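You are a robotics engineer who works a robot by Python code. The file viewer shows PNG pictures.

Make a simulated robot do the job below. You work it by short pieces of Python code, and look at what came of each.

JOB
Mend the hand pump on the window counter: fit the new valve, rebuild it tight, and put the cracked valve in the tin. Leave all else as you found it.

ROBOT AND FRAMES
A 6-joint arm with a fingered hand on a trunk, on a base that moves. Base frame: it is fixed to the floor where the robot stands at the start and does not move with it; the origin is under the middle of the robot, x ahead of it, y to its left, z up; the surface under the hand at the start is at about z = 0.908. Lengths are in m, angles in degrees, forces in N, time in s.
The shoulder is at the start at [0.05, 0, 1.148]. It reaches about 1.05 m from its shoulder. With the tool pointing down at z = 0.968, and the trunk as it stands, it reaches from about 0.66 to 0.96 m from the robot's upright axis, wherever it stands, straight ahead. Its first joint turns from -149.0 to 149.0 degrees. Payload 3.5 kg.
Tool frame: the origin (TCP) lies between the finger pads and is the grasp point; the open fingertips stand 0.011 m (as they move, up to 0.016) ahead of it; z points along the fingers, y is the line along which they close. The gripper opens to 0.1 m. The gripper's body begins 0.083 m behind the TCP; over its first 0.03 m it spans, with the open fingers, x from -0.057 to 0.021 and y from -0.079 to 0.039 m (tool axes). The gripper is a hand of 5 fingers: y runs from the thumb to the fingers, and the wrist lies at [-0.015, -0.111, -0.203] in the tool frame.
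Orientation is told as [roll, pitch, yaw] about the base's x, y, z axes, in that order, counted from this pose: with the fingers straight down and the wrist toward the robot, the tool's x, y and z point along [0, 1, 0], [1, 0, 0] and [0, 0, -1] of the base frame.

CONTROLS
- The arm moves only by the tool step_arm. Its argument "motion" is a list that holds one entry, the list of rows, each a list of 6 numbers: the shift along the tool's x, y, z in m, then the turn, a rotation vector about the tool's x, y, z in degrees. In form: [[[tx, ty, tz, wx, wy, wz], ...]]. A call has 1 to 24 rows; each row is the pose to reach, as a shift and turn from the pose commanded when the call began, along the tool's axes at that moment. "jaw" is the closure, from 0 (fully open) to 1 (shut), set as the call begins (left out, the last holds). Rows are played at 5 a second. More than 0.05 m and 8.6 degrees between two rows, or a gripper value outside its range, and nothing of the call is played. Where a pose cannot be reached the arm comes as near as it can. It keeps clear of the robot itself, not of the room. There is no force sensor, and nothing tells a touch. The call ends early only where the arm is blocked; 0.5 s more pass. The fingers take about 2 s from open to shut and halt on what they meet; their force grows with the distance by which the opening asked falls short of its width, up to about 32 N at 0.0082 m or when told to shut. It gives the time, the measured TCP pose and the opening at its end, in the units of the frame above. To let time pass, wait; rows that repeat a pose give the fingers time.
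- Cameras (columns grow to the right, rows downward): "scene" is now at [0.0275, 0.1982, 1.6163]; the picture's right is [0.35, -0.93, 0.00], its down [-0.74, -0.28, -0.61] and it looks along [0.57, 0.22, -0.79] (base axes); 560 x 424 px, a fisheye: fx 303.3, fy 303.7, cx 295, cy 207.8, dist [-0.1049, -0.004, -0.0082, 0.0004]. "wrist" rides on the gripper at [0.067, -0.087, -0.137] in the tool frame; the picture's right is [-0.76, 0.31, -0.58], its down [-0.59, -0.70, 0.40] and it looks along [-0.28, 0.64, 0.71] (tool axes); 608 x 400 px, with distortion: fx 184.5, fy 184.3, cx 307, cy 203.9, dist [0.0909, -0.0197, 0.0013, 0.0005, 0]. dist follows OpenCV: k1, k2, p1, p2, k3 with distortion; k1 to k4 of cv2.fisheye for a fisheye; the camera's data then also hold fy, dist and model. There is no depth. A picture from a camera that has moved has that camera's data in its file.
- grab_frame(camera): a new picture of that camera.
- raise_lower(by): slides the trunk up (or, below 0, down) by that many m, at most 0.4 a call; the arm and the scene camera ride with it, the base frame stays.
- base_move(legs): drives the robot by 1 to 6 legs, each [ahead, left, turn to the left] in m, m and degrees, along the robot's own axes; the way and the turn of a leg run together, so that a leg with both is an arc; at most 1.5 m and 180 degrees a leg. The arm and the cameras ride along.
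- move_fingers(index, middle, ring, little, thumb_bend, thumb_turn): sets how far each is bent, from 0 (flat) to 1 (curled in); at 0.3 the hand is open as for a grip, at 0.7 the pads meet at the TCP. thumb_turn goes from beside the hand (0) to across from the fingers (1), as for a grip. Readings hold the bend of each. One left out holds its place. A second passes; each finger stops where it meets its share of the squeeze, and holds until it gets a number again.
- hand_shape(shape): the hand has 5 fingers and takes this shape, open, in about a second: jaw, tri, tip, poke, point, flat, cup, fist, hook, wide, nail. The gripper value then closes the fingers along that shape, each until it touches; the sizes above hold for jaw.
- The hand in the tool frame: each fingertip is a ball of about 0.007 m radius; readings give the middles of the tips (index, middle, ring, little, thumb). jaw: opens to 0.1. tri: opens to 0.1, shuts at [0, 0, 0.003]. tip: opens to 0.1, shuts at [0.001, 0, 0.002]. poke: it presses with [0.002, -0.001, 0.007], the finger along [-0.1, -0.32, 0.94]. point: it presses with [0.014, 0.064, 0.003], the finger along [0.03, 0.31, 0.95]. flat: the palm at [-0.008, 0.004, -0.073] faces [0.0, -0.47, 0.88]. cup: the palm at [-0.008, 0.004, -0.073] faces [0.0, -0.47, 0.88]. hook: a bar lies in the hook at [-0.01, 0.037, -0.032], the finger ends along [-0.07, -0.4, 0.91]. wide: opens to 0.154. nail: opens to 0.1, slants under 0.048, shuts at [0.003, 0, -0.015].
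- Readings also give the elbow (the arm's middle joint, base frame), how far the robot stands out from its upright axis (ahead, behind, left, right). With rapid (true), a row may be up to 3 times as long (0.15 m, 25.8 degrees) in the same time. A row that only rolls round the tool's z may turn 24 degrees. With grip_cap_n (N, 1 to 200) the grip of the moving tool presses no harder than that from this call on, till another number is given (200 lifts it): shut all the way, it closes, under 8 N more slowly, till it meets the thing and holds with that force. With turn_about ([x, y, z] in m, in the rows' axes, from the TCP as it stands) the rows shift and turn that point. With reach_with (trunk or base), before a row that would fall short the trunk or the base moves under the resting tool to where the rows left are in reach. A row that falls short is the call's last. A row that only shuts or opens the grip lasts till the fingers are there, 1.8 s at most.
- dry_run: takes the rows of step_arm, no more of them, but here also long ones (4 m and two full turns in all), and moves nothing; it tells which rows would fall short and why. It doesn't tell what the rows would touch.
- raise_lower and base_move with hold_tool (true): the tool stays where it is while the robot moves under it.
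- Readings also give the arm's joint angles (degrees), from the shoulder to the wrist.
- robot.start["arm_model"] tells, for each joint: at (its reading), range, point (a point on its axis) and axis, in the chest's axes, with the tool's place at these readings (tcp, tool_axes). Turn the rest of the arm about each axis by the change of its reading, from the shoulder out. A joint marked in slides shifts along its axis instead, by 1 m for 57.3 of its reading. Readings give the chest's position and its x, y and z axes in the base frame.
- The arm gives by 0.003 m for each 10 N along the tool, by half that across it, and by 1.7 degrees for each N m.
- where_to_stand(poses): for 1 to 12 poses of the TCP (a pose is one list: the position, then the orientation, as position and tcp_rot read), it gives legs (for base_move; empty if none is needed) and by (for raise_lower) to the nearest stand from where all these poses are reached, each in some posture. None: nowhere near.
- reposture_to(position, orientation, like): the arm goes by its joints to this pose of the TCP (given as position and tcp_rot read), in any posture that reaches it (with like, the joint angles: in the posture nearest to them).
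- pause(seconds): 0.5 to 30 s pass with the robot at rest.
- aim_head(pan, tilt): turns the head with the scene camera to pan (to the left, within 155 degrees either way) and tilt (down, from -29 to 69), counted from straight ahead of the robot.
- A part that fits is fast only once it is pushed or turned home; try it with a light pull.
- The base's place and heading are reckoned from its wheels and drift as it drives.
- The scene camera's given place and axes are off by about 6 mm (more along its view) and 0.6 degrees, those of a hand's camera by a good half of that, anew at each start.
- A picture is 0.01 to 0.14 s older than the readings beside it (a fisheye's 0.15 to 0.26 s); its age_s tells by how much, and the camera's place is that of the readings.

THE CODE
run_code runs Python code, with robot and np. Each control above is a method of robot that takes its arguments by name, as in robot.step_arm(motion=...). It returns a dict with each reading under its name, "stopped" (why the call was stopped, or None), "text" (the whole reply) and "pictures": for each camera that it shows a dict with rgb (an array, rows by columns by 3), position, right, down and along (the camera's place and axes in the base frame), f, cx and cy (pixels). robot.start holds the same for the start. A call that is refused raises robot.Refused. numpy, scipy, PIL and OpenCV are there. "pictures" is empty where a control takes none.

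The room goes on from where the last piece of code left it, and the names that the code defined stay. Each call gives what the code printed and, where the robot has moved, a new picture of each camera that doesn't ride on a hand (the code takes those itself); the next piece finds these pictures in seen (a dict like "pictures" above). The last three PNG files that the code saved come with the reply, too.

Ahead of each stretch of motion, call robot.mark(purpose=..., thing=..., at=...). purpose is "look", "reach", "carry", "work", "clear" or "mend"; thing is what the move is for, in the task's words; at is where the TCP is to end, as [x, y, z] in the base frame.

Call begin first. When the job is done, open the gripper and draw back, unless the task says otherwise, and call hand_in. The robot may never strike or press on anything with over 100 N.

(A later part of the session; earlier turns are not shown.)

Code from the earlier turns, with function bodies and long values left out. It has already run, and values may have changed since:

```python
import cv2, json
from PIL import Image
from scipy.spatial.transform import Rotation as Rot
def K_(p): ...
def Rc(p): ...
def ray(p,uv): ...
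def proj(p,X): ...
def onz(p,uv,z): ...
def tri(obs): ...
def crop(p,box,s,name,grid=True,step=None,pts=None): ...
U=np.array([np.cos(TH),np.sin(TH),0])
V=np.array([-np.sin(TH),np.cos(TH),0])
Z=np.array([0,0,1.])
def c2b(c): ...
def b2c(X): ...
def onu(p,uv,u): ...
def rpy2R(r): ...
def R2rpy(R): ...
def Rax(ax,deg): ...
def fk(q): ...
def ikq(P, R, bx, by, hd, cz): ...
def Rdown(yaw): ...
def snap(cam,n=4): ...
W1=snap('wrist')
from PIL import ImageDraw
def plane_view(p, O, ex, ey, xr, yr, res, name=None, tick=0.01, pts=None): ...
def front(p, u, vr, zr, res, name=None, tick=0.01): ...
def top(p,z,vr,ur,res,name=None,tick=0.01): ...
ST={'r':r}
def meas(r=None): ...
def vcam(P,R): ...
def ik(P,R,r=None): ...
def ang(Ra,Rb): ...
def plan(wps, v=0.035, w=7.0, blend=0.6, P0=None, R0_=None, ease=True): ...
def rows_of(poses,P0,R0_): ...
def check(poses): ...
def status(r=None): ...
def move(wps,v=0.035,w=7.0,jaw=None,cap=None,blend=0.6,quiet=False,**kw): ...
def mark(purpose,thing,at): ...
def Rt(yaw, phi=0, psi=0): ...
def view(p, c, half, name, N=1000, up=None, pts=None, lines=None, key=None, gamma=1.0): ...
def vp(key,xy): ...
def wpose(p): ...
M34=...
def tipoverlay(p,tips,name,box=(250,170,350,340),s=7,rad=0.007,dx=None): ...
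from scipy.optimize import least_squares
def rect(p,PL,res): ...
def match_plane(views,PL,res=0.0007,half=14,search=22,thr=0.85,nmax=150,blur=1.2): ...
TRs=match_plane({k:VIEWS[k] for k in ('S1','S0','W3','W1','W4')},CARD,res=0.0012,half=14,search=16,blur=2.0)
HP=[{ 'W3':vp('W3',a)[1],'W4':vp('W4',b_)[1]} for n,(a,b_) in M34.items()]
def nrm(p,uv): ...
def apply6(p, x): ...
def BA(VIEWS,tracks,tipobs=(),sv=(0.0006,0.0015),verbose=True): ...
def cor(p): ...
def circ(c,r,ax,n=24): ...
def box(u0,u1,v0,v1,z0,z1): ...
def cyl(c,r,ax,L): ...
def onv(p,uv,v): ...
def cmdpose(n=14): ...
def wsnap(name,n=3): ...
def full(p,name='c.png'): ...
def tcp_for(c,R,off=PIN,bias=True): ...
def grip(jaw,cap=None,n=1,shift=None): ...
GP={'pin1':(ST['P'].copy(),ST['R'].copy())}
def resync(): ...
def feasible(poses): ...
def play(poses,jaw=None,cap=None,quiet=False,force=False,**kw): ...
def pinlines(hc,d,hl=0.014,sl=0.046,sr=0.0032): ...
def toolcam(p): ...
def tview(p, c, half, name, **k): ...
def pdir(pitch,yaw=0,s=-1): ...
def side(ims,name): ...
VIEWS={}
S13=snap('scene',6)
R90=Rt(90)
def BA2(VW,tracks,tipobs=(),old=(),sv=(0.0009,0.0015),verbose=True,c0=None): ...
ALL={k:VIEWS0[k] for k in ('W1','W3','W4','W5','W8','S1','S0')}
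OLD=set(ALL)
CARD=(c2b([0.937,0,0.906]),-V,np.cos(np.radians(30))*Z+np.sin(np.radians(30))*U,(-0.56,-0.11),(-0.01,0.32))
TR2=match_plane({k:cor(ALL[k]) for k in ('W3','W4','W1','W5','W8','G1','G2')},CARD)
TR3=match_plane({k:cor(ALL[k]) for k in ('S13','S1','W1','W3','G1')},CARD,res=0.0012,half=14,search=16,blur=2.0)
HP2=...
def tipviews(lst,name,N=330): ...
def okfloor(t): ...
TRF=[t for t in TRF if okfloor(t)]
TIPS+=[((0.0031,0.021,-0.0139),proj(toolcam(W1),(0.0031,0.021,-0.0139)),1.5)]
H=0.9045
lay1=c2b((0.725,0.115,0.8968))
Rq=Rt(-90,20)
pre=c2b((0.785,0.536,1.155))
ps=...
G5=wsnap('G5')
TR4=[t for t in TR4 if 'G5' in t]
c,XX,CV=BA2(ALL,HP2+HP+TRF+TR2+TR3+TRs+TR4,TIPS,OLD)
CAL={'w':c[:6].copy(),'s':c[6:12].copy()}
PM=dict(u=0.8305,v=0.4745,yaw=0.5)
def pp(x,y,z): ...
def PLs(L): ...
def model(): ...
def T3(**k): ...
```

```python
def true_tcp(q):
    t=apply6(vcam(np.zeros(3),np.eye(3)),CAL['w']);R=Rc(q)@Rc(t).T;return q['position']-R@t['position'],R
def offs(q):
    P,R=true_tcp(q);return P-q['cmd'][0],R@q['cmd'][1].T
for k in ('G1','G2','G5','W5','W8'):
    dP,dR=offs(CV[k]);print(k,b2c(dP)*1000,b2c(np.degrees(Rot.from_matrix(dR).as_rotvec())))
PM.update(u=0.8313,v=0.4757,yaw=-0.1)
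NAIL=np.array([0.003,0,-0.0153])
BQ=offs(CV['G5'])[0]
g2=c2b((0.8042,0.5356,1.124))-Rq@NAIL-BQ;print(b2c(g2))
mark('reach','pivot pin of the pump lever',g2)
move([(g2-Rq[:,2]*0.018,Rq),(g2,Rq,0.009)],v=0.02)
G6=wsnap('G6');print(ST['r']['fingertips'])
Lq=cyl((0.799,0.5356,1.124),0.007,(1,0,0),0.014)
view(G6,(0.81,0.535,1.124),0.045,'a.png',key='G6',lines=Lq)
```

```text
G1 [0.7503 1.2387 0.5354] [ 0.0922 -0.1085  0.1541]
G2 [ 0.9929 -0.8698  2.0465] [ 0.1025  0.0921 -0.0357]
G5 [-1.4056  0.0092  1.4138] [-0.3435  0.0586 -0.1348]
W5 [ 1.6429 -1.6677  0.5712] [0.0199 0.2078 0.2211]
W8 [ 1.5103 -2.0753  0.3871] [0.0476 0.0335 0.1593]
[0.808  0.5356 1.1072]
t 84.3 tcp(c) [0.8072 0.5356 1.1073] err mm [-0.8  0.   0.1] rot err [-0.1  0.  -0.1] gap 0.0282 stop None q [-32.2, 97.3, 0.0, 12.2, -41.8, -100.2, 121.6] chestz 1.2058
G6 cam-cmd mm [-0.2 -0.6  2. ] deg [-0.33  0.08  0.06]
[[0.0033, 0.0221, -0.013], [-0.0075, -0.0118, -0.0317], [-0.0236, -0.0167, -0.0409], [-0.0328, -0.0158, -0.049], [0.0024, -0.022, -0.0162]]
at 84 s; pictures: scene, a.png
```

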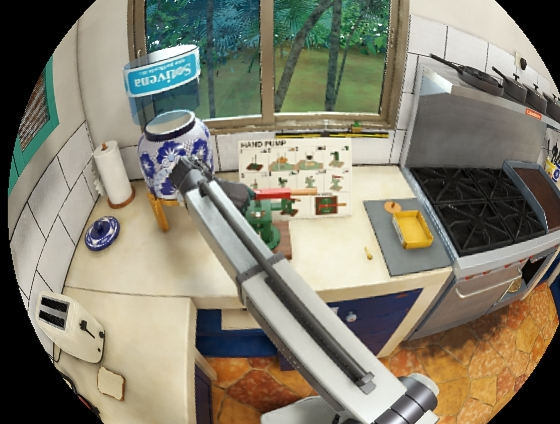

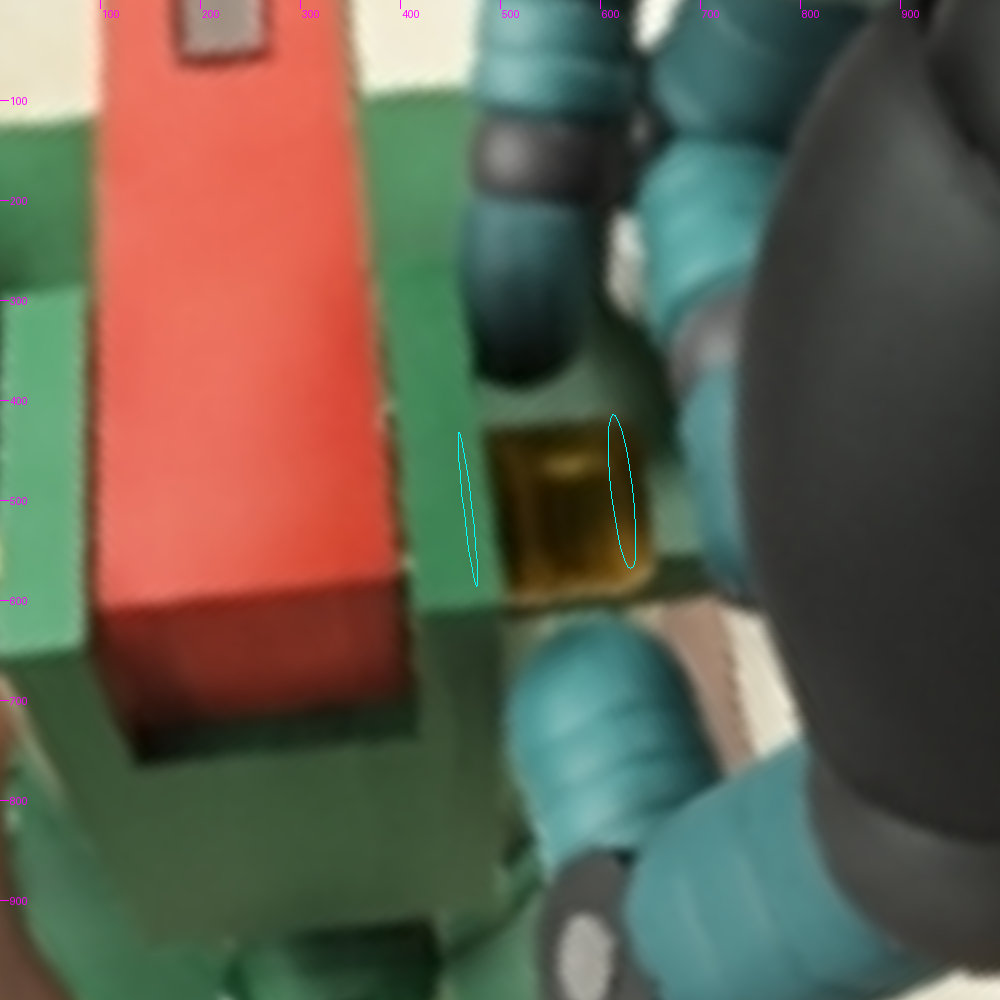

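```python
n0=len(HP2+HP+TRF);CP=np.array([XX[i] for i in XX if i>=n0 and i<n0+len(TR2)]+[XX[i] for i in XX if i>=n0+len(TR2+TR3+TRs)])
Q=CP.copy()
for it in range(6):
    m=Q.mean(0);nn=np.linalg.svd(Q-m)[2][2];d=(CP-m)@nn;Q=CP[np.abs(d)<max(2.5*np.median(np.abs(d))*1.48,0.0005)]
nn*=np.sign(-nn@U);print(b2c(nn),len(Q),len(CP),np.std((Q-m)@nn))
ex=np.cross(Z,nn);ex/=np.linalg.norm(ex);ex*=np.sign(ex@-V);ey=np.cross(nn,ex);ey*=np.sign(ey[2])
O_=m-ex*((m)@ex);O_=O_+ey*(H-O_[2])/ey[2];CARD=(O_,ex,ey,(-0.56,-0.11),(-0.01,0.32));print(b2c(O_))
REFS={k:CV[k] for k in ('G5','W1','W3','W4','G2')}
RES=0.0007;REFIM={k:cv2.GaussianBlur(rect(p,CARD,RES),(0,0),1.3) for k,p in REFS.items()}
toX=lambda x,y: CARD[0]+(CARD[3][0]+x*RES)*CARD[1]+(CARD[4][1]-y*RES)*CARD[2]
def ncc(T,B,x,y,half,search,thr):
    x0,y0=max(0,x-half-search),max(0,y-half-search);S=B[y0:y+half+search+1,x0:x+half+search+1]
    if min(S.shape)<2*half+5: return None
    c=cv2.matchTemplate(S,T,cv2.TM_CCOEFF_NORMED);j,i=np.unravel_index(c.argmax(),c.shape)
    if c[j,i]<thr or j in(0,c.shape[0]-1) or i in (0,c.shape[1]-1) or S[j:j+2*half+1,i:i+2*half+1].min()<1: return None
    return x0+i+half+.5*(c[j,i-1]-c[j,i+1])/(c[j,i-1]-2*c[j,i]+c[j,i+1]),y0+j+half+.5*(c[j-1,i]-c[j+1,i])/(c[j-1,i]-2*c[j,i]+c[j+1,i])
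FEAT=[]
for k,A in REFIM.items():
    ok=cv2.erode((A>1).astype(np.uint8),np.ones((37,37),np.uint8),borderValue=0)
    for x,y in cv2.goodFeaturesToTrack(A,160,0.015,12,mask=ok,blockSize=11).reshape(-1,2).astype(int):
        T=A[y-14:y+15,x-14:x+15];hit=[ncc(T,B,x,y,14,5,0.85) for kk,B in REFIM.items() if kk!=k];hit=[h for h in hit if h is not None and np.hypot(h[0]-x,h[1]-y)<1.0]
        if hit: FEAT.append((x,y,T))
print(len(FEAT))
def loc(name,extra=(),verbose=True):
    p=VIEWS[name];q=cor(p);B=cv2.GaussianBlur(rect(q,CARD,RES),(0,0),1.3);Xs=[];uv=[]
    for x,y,T in FEAT:
        h=ncc(T,B,x,y,14,10,0.88)
        if h: Xs.append(toX(x,y));uv.append(toX(*h))
    n=len(Xs);Xs=np.array(Xs).reshape(-1,3);uv=proj(q,np.array(uv)).reshape(-1,2) if n else np.zeros((0,2))
    for X_,uv_ in extra: Xs=np.vstack([Xs,X_]);uv=np.vstack([uv,uv_])
    if len(Xs)<4: print(name,'no card');return q
    sg=np.r_[[.0009]*3,[.0015]*3]
    def f(x):
        e=(proj(apply6(q,x*sg),Xs)-uv)/0.35;return np.r_[(e/(1+(e**2).sum(1,keepdims=True)/4)**.25).ravel(),x]
    s=least_squares(f,np.zeros(6),diff_step=None,x_scale=1.0,jac='3-point');q=apply6(q,s.x*sg);CV[name]=q
    dP,dR=offs(q)
    if verbose: print(name,'n',n,'med px',round(np.median(np.linalg.norm(proj(q,Xs)-uv,axis=1)),2),'true-cmd mm',np.round(b2c(dP)*1000,1),'deg',np.round(b2c(np.degrees(Rot.from_matrix(dR).as_rotvec())),2))
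    return q
_=loc('G5');G6=loc('G6')
P,R=true_tcp(G6);print('head pinch point in tool',R.T@(c2b((0.8042,0.5356,1.124))-P))
view(G6,(0.81,0.535,1.124),0.045,'a.png',key='G6',lines=Lq+[circ(b2c(P+R@np.array(t)),0.007,b2c(P+R@np.array(t)-G6['position'])) for t in [(0.003,0.022,-0.0135),(0.002,-0.022,-0.0152)]])
```

```text
[-0.8656  0.0214  0.5003] 283 357 0.0003314685321027711
[ 0.9283 -0.0229  0.9045]
411
G5 n 385 med px 0.1 true-cmd mm [-1.5  0.1  1.5] deg [-0.36  0.06 -0.13]
G6 n 379 med px 0.12 true-cmd mm [-0.1 -1.2  2. ] deg [-0.33  0.08 -0.02]
head pinch point in tool [ 0.0015 -0.0011 -0.0152]
at 84 s; pictures: a.png
```

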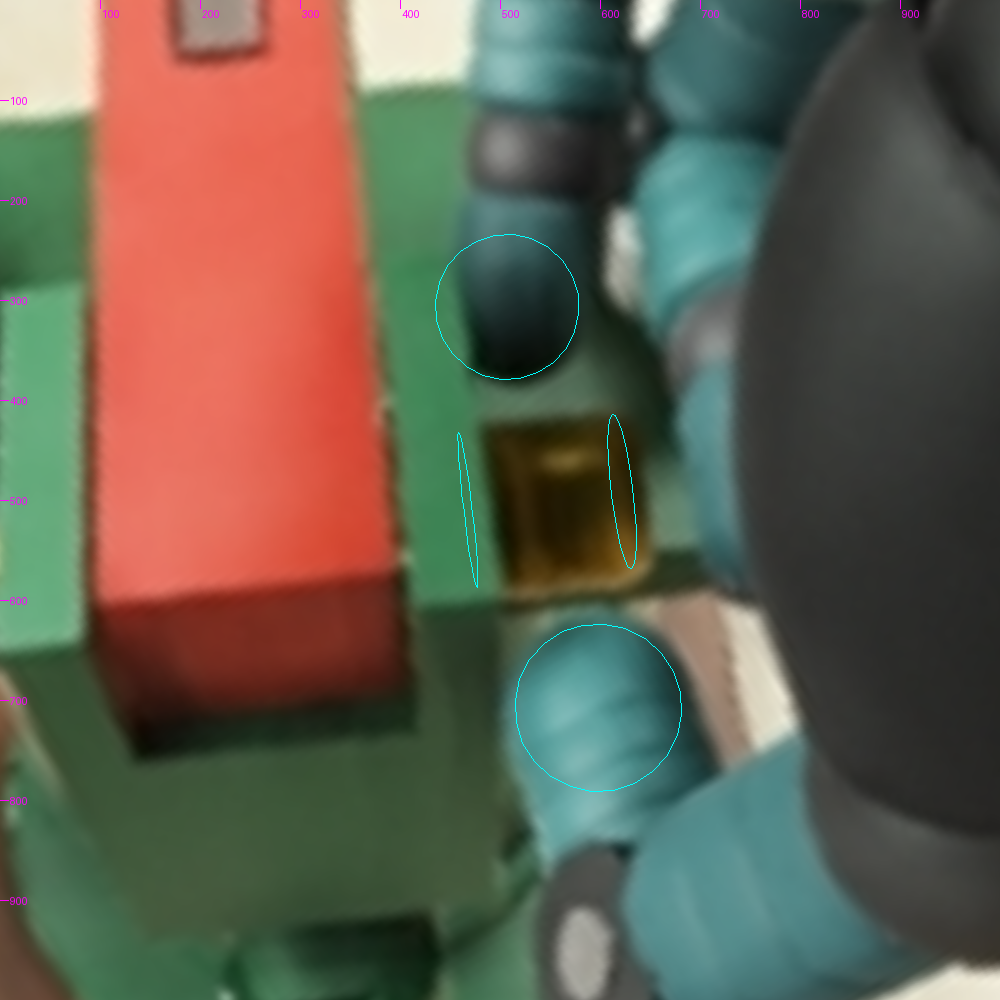

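```python
def multi(keys,c,half,name,lines=None,N=440,n=3,gamma=0.85,pts=None):
    ims=[view(CV[k],c,half,None,key=k,N=N,lines=lines,gamma=gamma,pts=pts) for k in keys]
    o=Image.new('RGB',(N*min(n,len(ims)),N*((len(ims)+n-1)//n)))
    for i,im in enumerate(ims):
        ImageDraw.Draw(im).text((N-40,N-15),keys[i],fill=(255,255,0));o.paste(im,(N*(i%n),N*(i//n)))
    o.save(name)
Lq=cyl((0.7982,0.5365,1.1238),0.0072,(1,0,0),0.014)
multi(['G1','G2','W3','W4','G5','G6'],(0.805,0.536,1.124),0.02,'a.png',Lq)
```

```text
at 84 s; pictures: a.png
```

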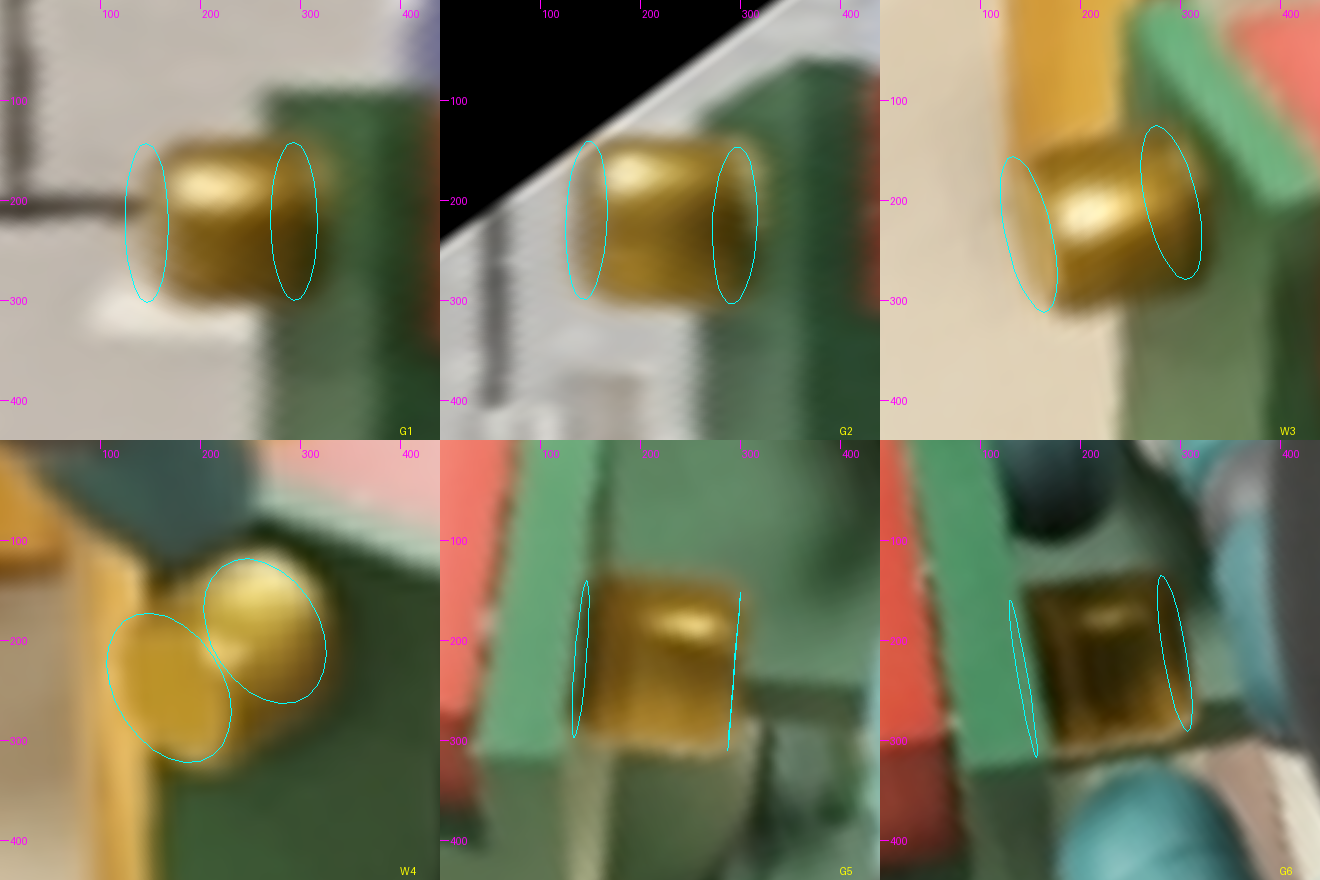

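```python
grip(1.0,8,shift=(-0.0009,0.0016,-0.0007))
GP['pin2']=(ST['P'].copy(),ST['R'].copy())
wsnap('G7');G7=loc('G7')
P0=ST['P'].copy();mark('work','pull the pivot pin out',P0-U*0.055)
move([(P0-U*0.012,None)],v=0.004);print(ST['r']['fingertips'])
wsnap('G8');G8=loc('G8')
multi(['G7','G8'],(0.81,0.536,1.124),0.04,'a.png',Lq,N=700)
```

```text
t 85.0 tcp(c) [0.8075 0.538  1.1067] err mm [0.4 0.8 0.2] rot err [-0.1  0.1 -0.1] gap 0.0203 stop None q [-32.4, 97.2, 0.0, 12.2, -41.8, -100.3, 121.8] chestz 1.2058
tips [[0.0028, 0.016, -0.0141], [-0.0075, -0.0118, -0.0317], [-0.0236, -0.0167, -0.0409], [-0.0328, -0.0158, -0.049], [0.0022, -0.017, -0.0157]] bend [0.74, 0.91, 0.93, 0.96, 0.52, 1.0]
G7 cam-cmd mm [-0.7  0.4 -0.4] deg [-0.27  0.03 -0.09]
G7 n 369 med px 0.12 true-cmd mm [-0.  -1.1  0.9] deg [-0.34  0.12 -0.07]
t 86.7 tcp(c) [0.796  0.5371 1.1072] err mm [ 0.9 -0.1  0.7] rot err [-0.1  0.1 -0.1] gap 0.0094 stop None q [-33.0, 97.3, 0.0, 11.7, -41.8, -100.8, 122.1] chestz 1.2058
[[0.0043, 0.0119, -0.0154], [-0.0072, -0.0155, -0.0474], [-0.0229, -0.019, -0.0526], [-0.0321, -0.0177, -0.0613], [0.0035, -0.0126, -0.0151]]
G8 cam-cmd mm [-0.2  0.2  2.3] deg [-0.21 -0.   -0.08]
G8 n 364 med px 0.12 true-cmd mm [ 0.3 -0.2  1.8] deg [-0.33  0.13 -0.05]
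at 87 s; pictures: scene, a.png
```

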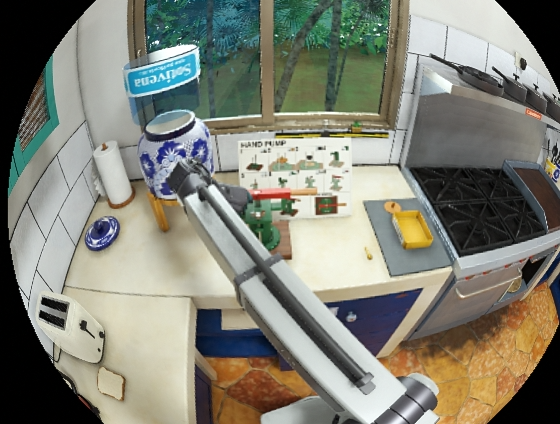

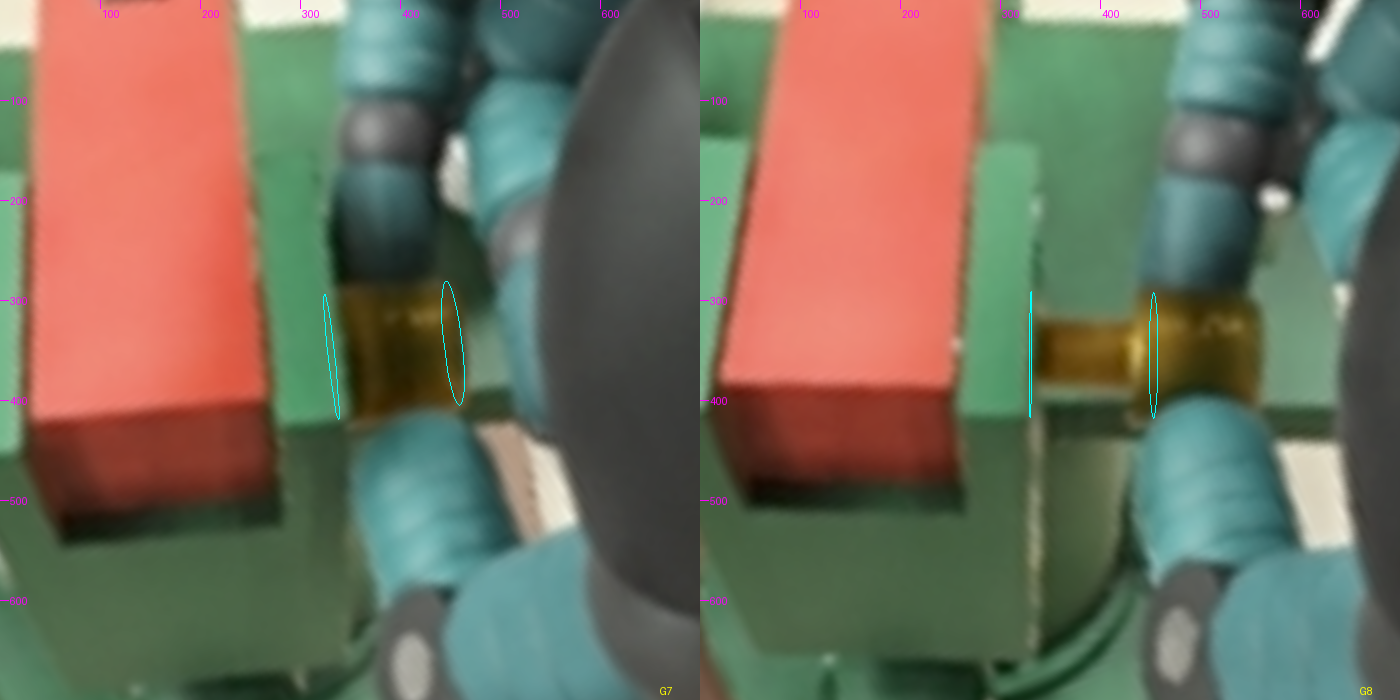

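```python
def tl(t,r=0.007): 
    q=toolcam(W1);t=np.array(t);return circ(t,r,t-q['position'])
P,R=true_tcp(G8);print('axis point in tool',R.T@(c2b((0.793,0.5363,1.1238))-P))
side([tview(VIEWS['G2'],(0,0,-0.015),0.025,None,N=460,gamma=0.7,lines=[tl((0.0035,0.0138,-0.0158),.0063),tl((0.003,-0.0137,-0.015),.0077)],pts=[(0.003,0,-0.0153)]),
tview(VIEWS['G7'],(0,0,-0.015),0.025,None,N=460,gamma=0.7,lines=[tl((0.0028,0.016,-0.0141),.0063),tl((0.0022,-0.017,-0.0157),.0077)],pts=[(0.003,0,-0.0153)]),
tview(VIEWS['G8'],(0,0,-0.015),0.025,None,N=460,gamma=0.7,lines=[tl((0.0043,0.0119,-0.0154),.0063),tl((0.0035,-0.0126,-0.0151),.0077)],pts=[(0.003,0,-0.0153)])],'a.png')
print(cmdpose(10)[2]);S=snap('scene');crop(S,(215,160,295,230),12,'b.png')
```

```text
axis point in tool [ 0.003   0.0008 -0.0154]
[[ 0.0042  0.0118 -0.0152]
 [-0.0076 -0.0163 -0.0471]
 [-0.0228 -0.0193 -0.0532]
 [-0.0317 -0.0183 -0.0621]
 [ 0.0032 -0.0132 -0.015 ]]
at 87 s; pictures: scene, a.png, b.png
```

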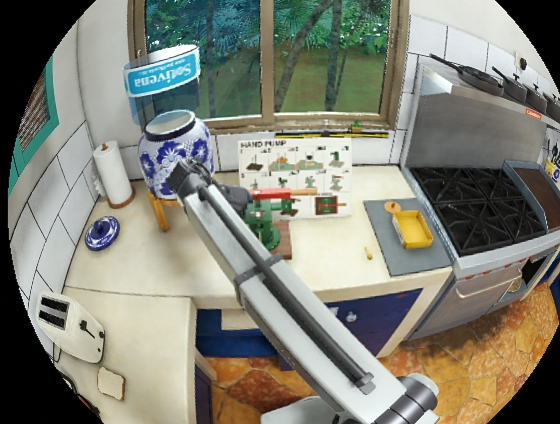

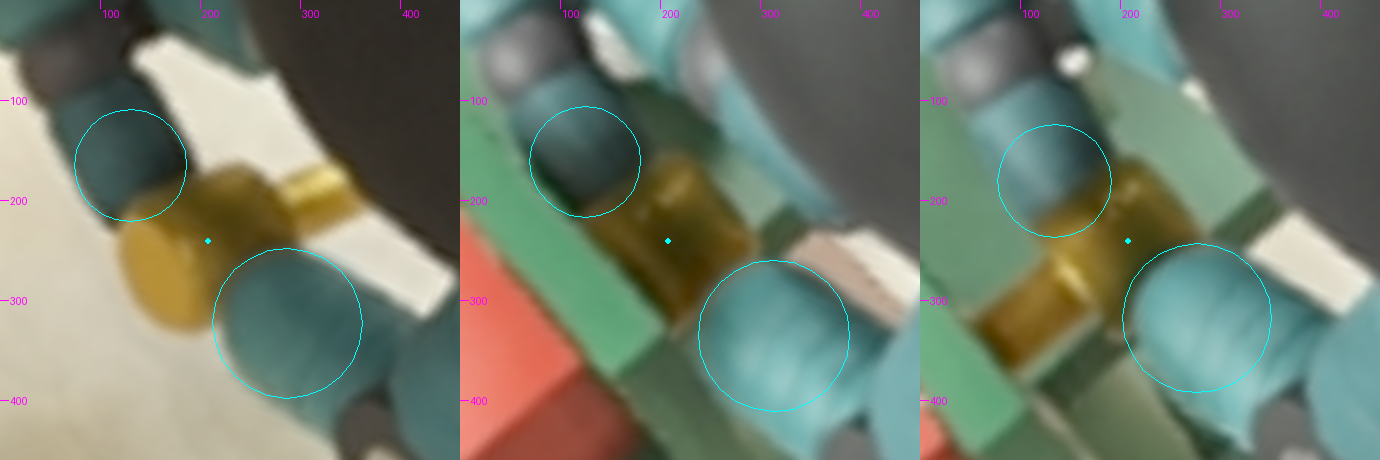

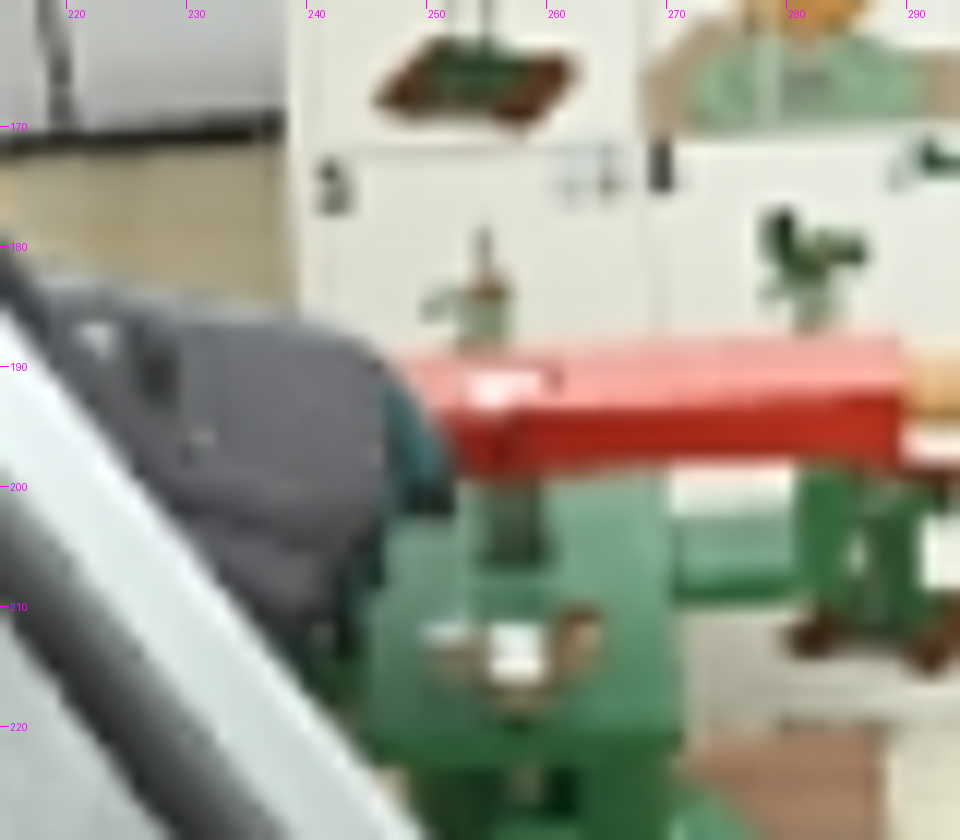

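```python
move([(P0-U*0.038,None)],v=0.006,cap=5);print(ST['r']['fingertips'])
wsnap('G9');G9=loc('G9')
side([view(G9,(0.80,0.536,1.124),0.045,None,N=800,lines=[[(0.76,0.5363,1.1238),(0.86,0.5363,1.1238)]]),tview(VIEWS['G9'],(0.01,0,-0.015),0.03,None,N=560,gamma=0.8,pts=[(0.003,0,-0.0153)])],'a.png')
```

```text
t 88.2 tcp(c) [0.7703 0.537  1.1065] err mm [ 1.2 -0.2  0. ] rot err [-0.1  0.  -0.1] gap 0.0095 stop None q [-34.2, 97.5, 0.0, 10.4, -41.8, -101.6, 122.9] chestz 1.2058
[[0.0027, 0.0114, -0.0149], [-0.0072, -0.0155, -0.0474], [-0.0228, -0.0175, -0.0544], [-0.0322, -0.0163, -0.062], [0.0032, -0.0146, -0.0148]]
G9 cam-cmd mm [-0.6 -0.4 -0. ] deg [-0.33 -0.06  0.01]
G9 n 314 med px 0.13 true-cmd mm [ 0.2 -0.8  0.4] deg [-0.33  0.02 -0.02]
at 88 s; pictures: scene, a.png
```

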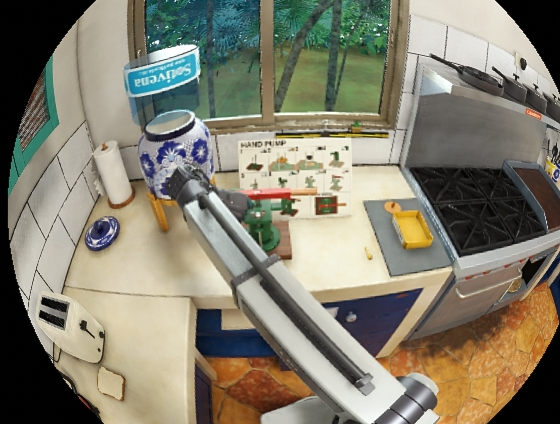

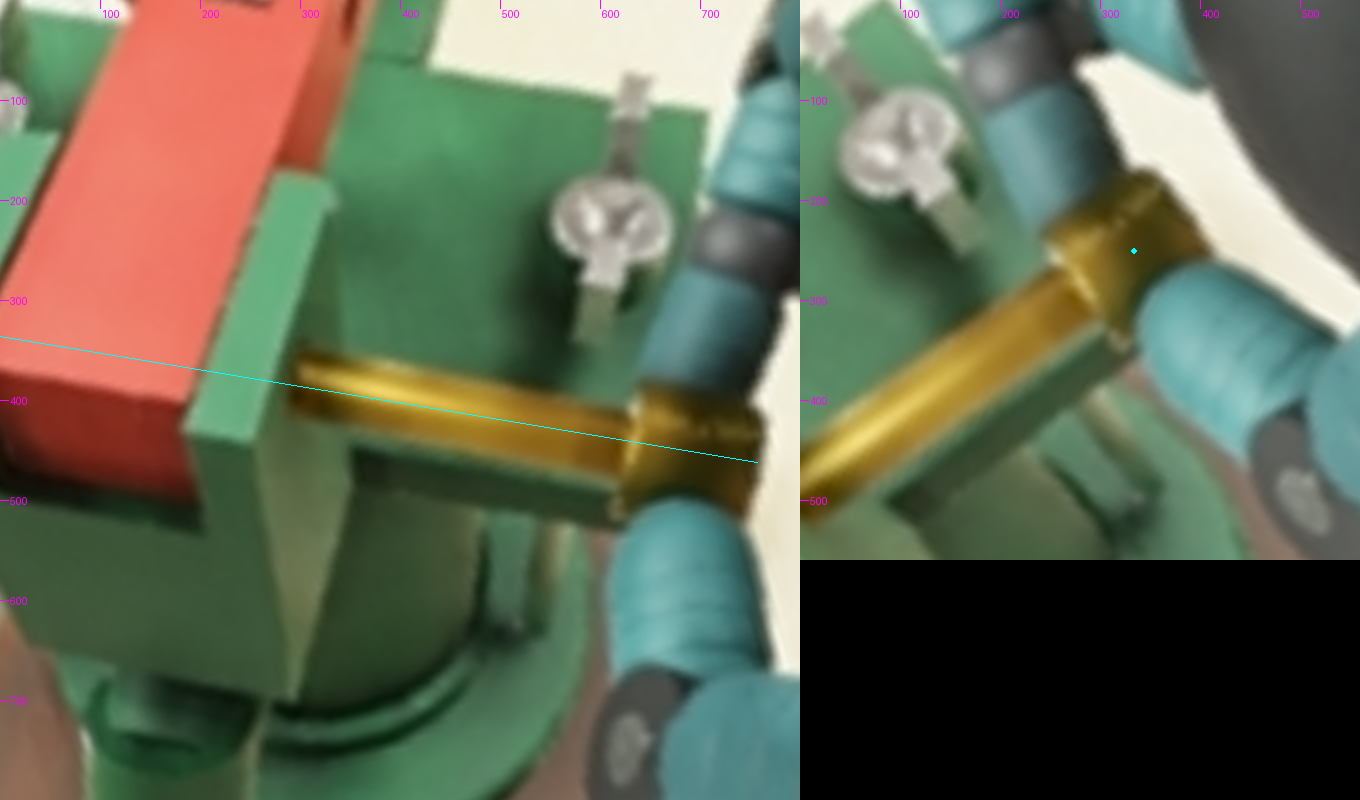

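```python
move([(P0-U*0.055,None)],v=0.005);print(ST['r']['fingertips'])
wsnap('G10');G10=loc('G10')
side([view(G10,(0.79,0.536,1.124),0.05,None,N=800,lines=[[(0.74,0.5363,1.1238),(0.86,0.5363,1.1238)]]),tview(VIEWS['G10'],(0.025,0,-0.008),0.04,None,N=560,gamma=0.8,pts=[(0.003,0,-0.0153)])],'a.png')
```

```text
t 89.6 tcp(c) [0.7524 0.5383 1.1067] err mm [0.3 1.1 0.2] rot err [-0.1  0.1 -0.1] gap 0.0094 stop None q [-35.0, 97.7, 0.0, 9.6, -41.8, -102.4, 123.3] chestz 1.2058
[[0.0043, 0.012, -0.0147], [-0.0072, -0.0155, -0.0474], [-0.0228, -0.0175, -0.0544], [-0.0322, -0.0163, -0.062], [0.0032, -0.0146, -0.0148]]
G10 cam-cmd mm [ 0.9  0.  -0. ] deg [-0.19  0.07  0.01]
G10 n 296 med px 0.13 true-cmd mm [ 0.3 -1.   1.2] deg [-0.34  0.1  -0.02]
at 90 s; pictures: scene, a.png
```

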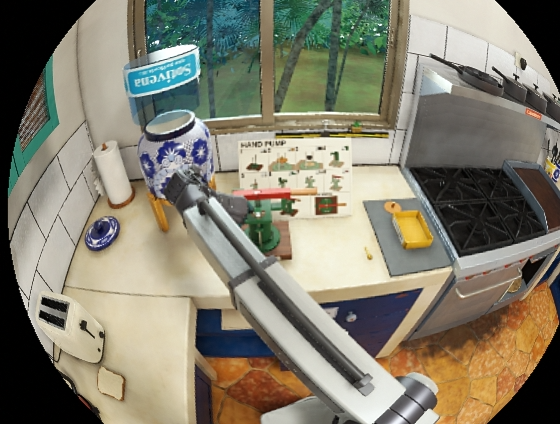

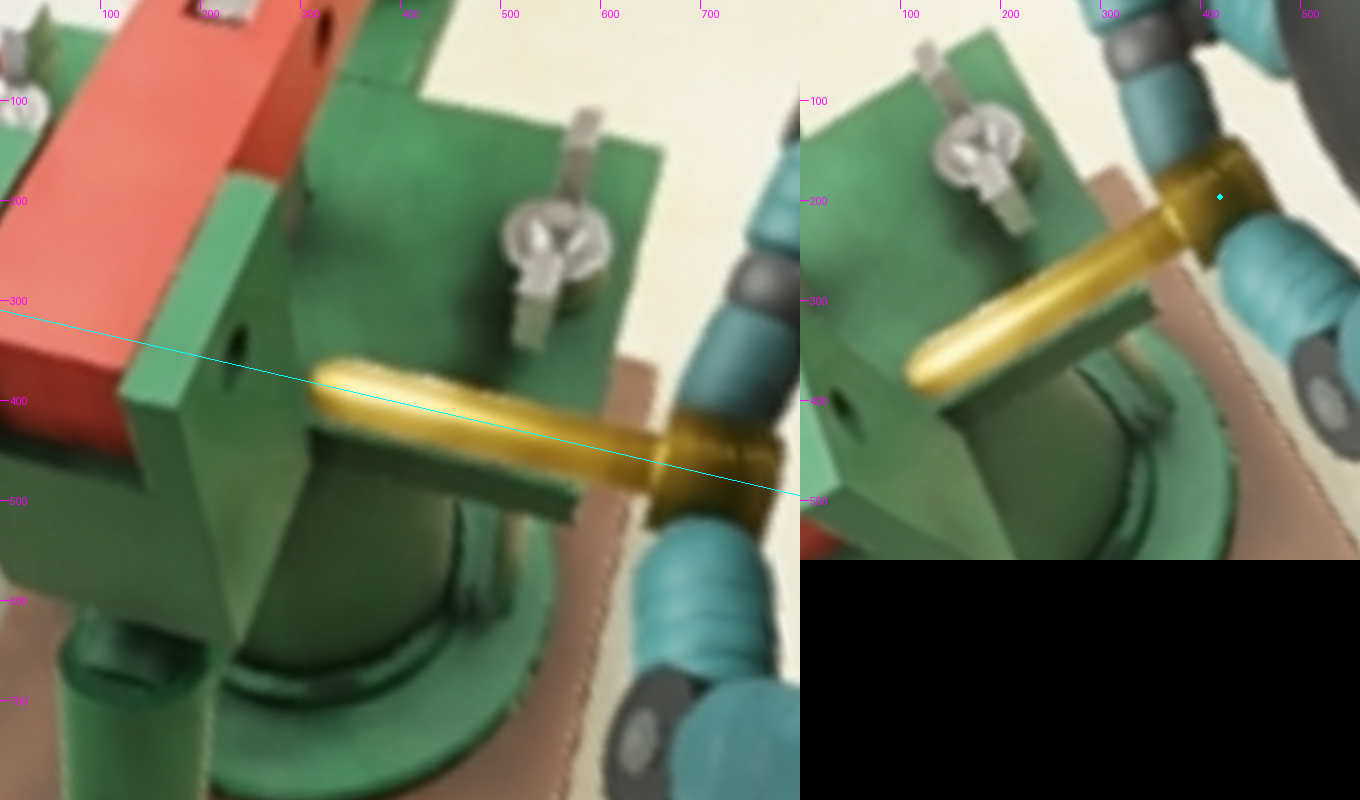

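```python
H=0.9035
Rq2=Rt(-90,15)
lay2=c2b((0.68,0.53,0.9100))-Rq2@NAIL
mark('carry','pivot pin, to the counter',lay2)
ps=plan([(ST['P']+c2b((-0.06,0,-0.01)),Rq),(lay2+c2b((-0.003,0,0.10)),Rq2),(lay2+Z*0.015,Rq2),(lay2,Rq2,0.006)],v=0.03);print(check(ps))
play(ps);print(ST['r']['fingertips'])
G11=wsnap('G11')
mark('clear','pivot pin',lay2+Z*0.05)
grip(0.72)
G12=wsnap('G12')
side([tview(VIEWS[k],(0.025,0,-0.008),0.04,None,N=460,gamma=0.8,pts=[(0.003,0,-0.0153)]) for k in ('G10','G11','G12')],'a.png');full(G12,'b.png')
```

```text
rows 13; pan -38..-36 lift 79..98 slide 6.2..8.9 r4 -42..-37 pitch -104..-92 r6 124..135
t 92.6 tcp(c) [0.6812 0.5289 0.895 ] err mm [ 0.2 -1.1  0.6] rot err [-0.  -0.2  0. ] gap 0.0095 stop None q [-37.3, 78.7, 0.0, 7.0, -37.4, -91.9, 134.8] chestz 1.2058
[[0.0043, 0.012, -0.0147], [-0.0072, -0.0155, -0.0474], [-0.0228, -0.0175, -0.0544], [-0.0322, -0.0163, -0.062], [0.0032, -0.0146, -0.0148]]
G11 cam-cmd mm [ 0.1 -3.   2.3] deg [-0.01 -0.27 -0.  ]
t 94.3 tcp(c) [0.6813 0.529  0.8953] err mm [ 0.2 -1.   0.9] rot err [-0.  -0.3  0. ] gap 0.0291 stop None q [-37.3, 78.7, 0.0, 7.0, -37.4, -91.9, 134.8] chestz 1.2058
tips [[0.0022, 0.0219, -0.0146], [-0.0091, -0.012, -0.0332], [-0.0227, -0.0171, -0.0402], [-0.033, -0.0158, -0.0492], [0.0019, -0.0216, -0.0161]] bend [0.7, 0.92, 0.94, 0.96, 0.47, 1.0]
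G12 cam-cmd mm [ 0.1 -3.   2.6] deg [-0.01 -0.28  0.01]
at 94 s; pictures: scene, a.png, b.png
```

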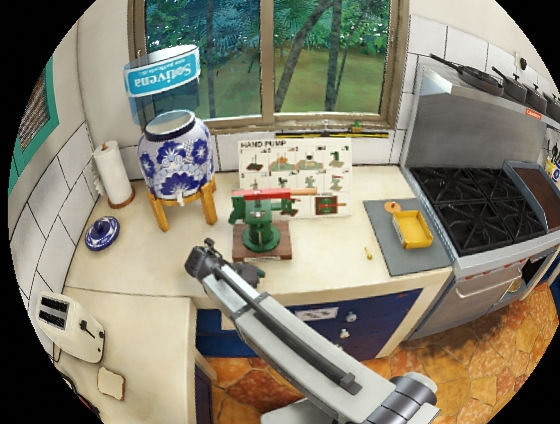

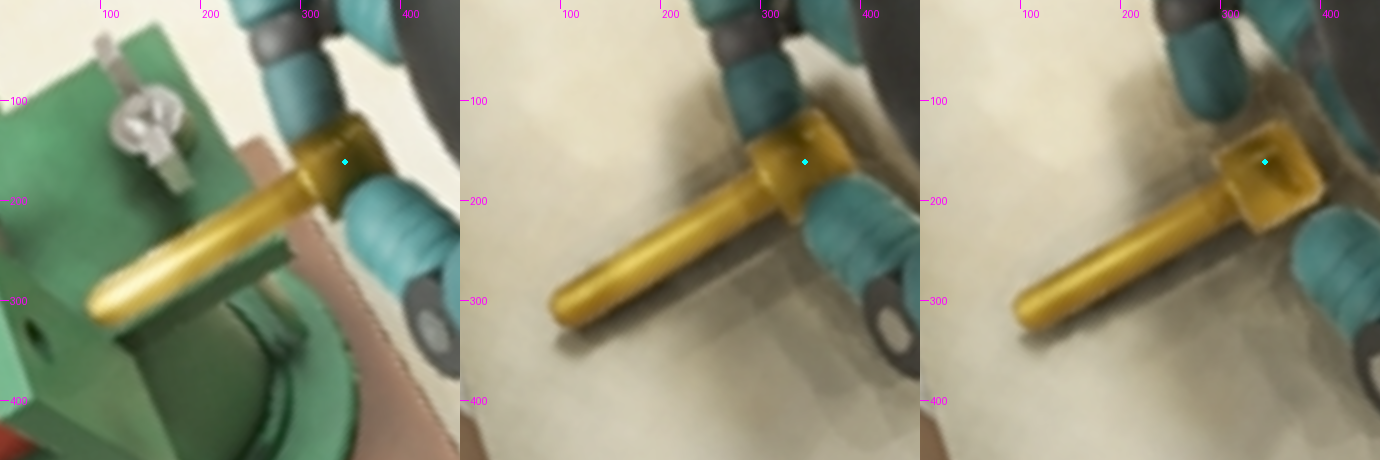

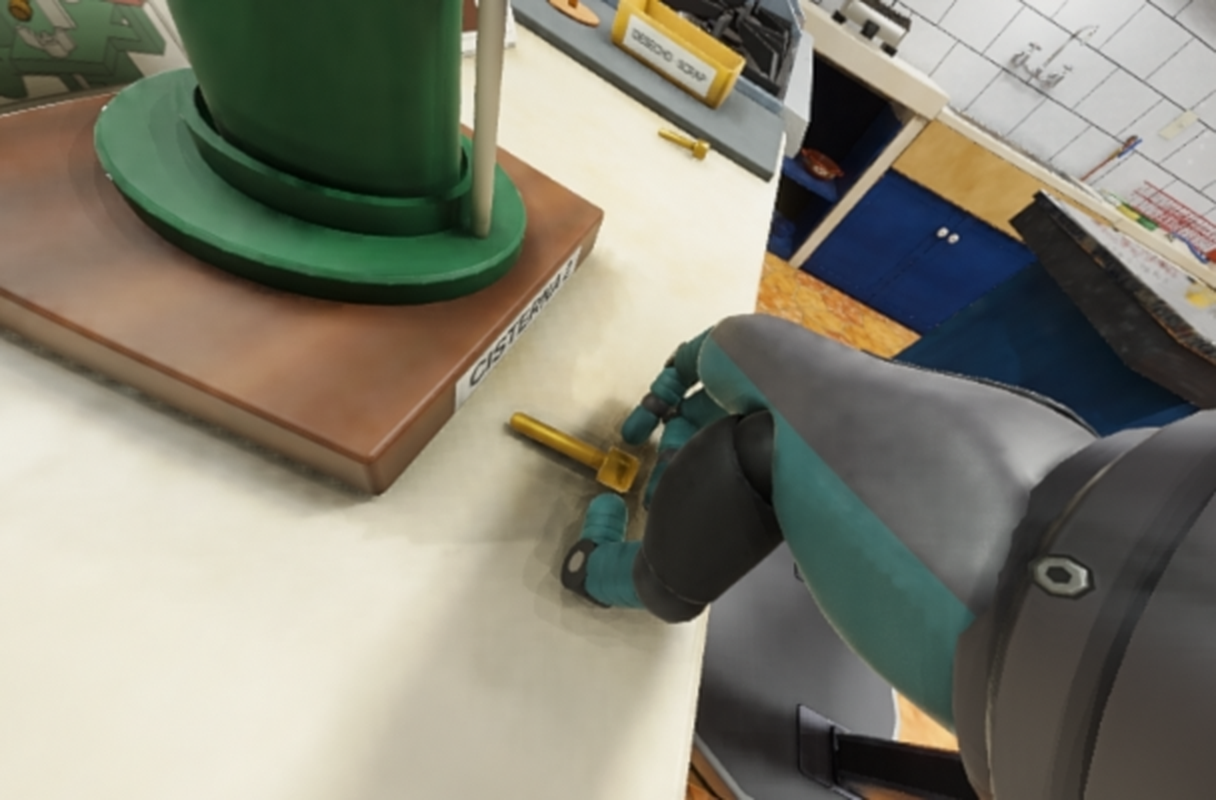

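```python
R00=Rt(0)
hov=c2b((0.8315,0.44,1.175))
mark('reach','pump lever',hov)
ps=plan([(lay2+Z*0.04,Rq2,0.02),(c2b((0.69,0.52,1.10)),Rt(-70,10)),(c2b((0.75,0.48,1.19)),Rt(-35,4)),(hov,R00)],v=0.04,w=8);print(check(ps))
play(ps)
r=robot.hand_shape(shape='tri');ST['r']=r;print(r['fingertips'],r['bend'],r['finger_gap'])
wsnap('L1');L1=loc('L1');full(L1,'a.png')
SL=cor(snap('scene'));view(SL,b2c(hov+Z*0.07),0.16,'b.png')
```

```text
rows 17; pan -37..-14 lift 79..108 slide 5.3..8.0 r4 -42..-8 pitch -99..-70 r6 14..134
t 98.1 tcp(c) [0.8309 0.4401 1.1776] err mm [-0.6  0.1  2.6] rot err [-0.1 -0.1 -0.1] gap 0.0291 stop None q [-14.1, 106.2, 0.0, 8.2, -8.5, -70.1, 13.6] chestz 1.2058
[[0.0067, 0.0532, 0.001], [-0.009, 0.0542, 0.0047], [-0.0227, -0.0171, -0.0402], [-0.033, -0.0158, -0.0492], [0.0027, -0.0558, 0.0028]] [0.33, 0.33, 0.93, 0.96, 0.32, 1.0] 0.0968
L1 cam-cmd mm [1.4 0.8 2.2] deg [ 0.01 -0.27 -0.04]
L1 n 220 med px 0.13 true-cmd mm [ 0.8 -0.1  2.3] deg [-0.11 -0.25 -0.04]
at 99 s; pictures: scene, a.png, b.png
```

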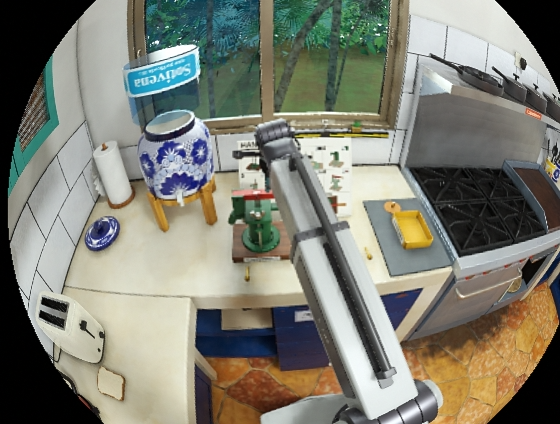

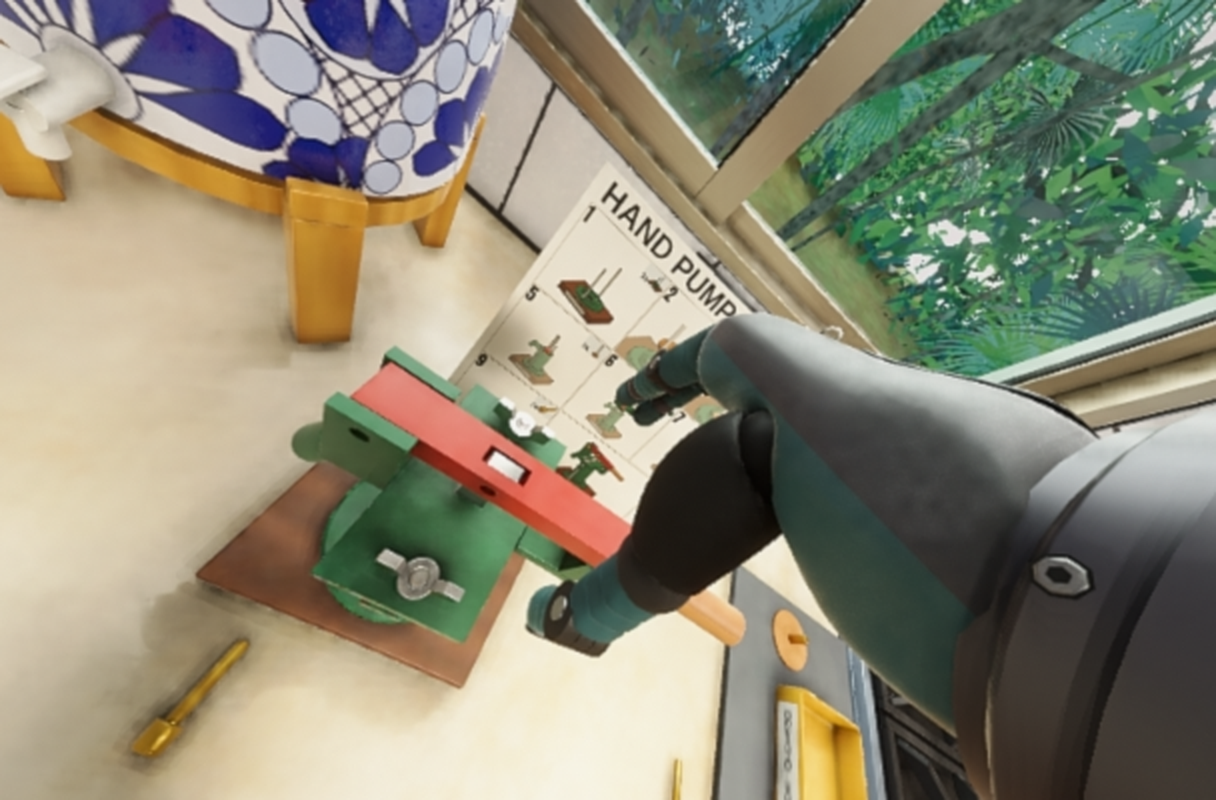

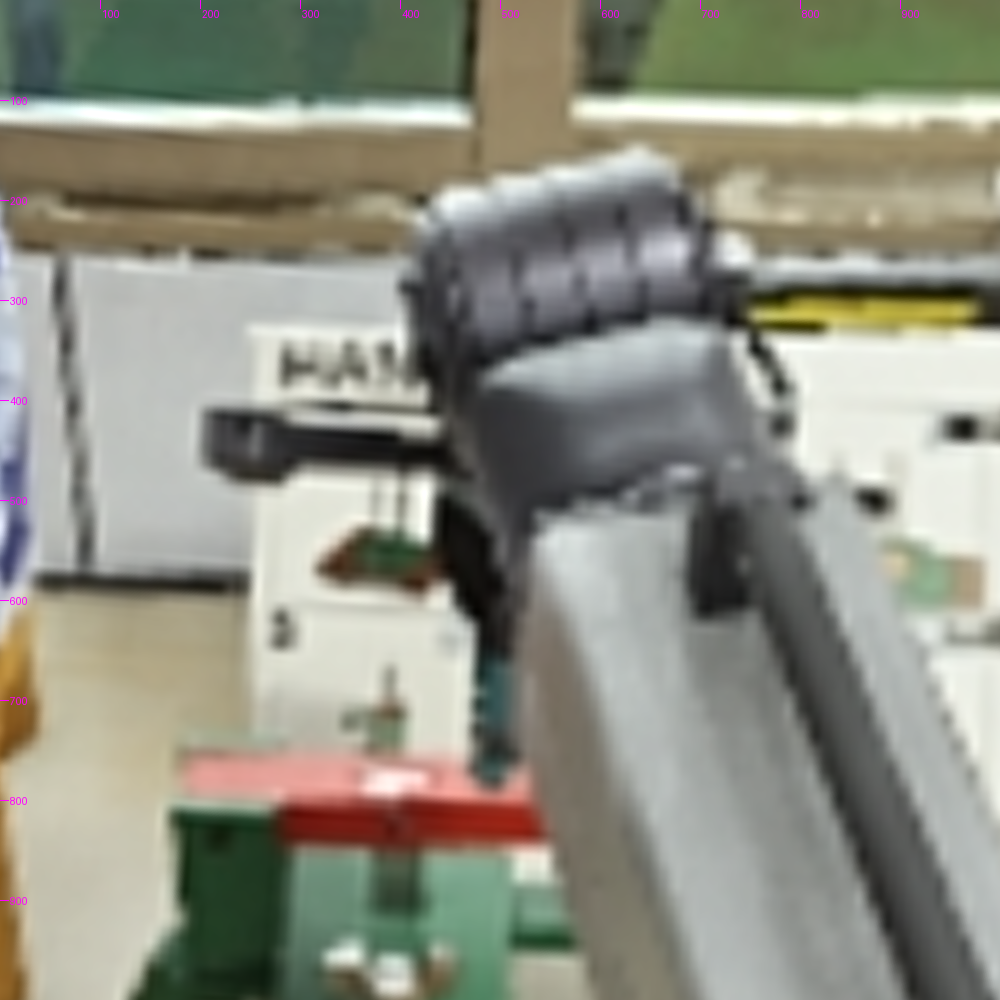

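```python
top(L1,1.135,(0.40,0.57),(0.79,0.90),0.00014,'a.png',0.01)
SLc=cor(S13)
side([view(L1,(0.88,0.76,1.05),0.1,None,key='L1',N=450),view(CV['W4'],(0.88,0.76,1.05),0.1,None,key='W4',N=450),view(SLc,(0.88,0.76,1.05),0.1,None,key='S',N=450)],'b.png')
top(L1,1.102,(0.44,0.51),(0.75,0.91),0.00016,'c.png',0.01)
```

```text
at 99 s; pictures: a.png, b.png, c.png
```

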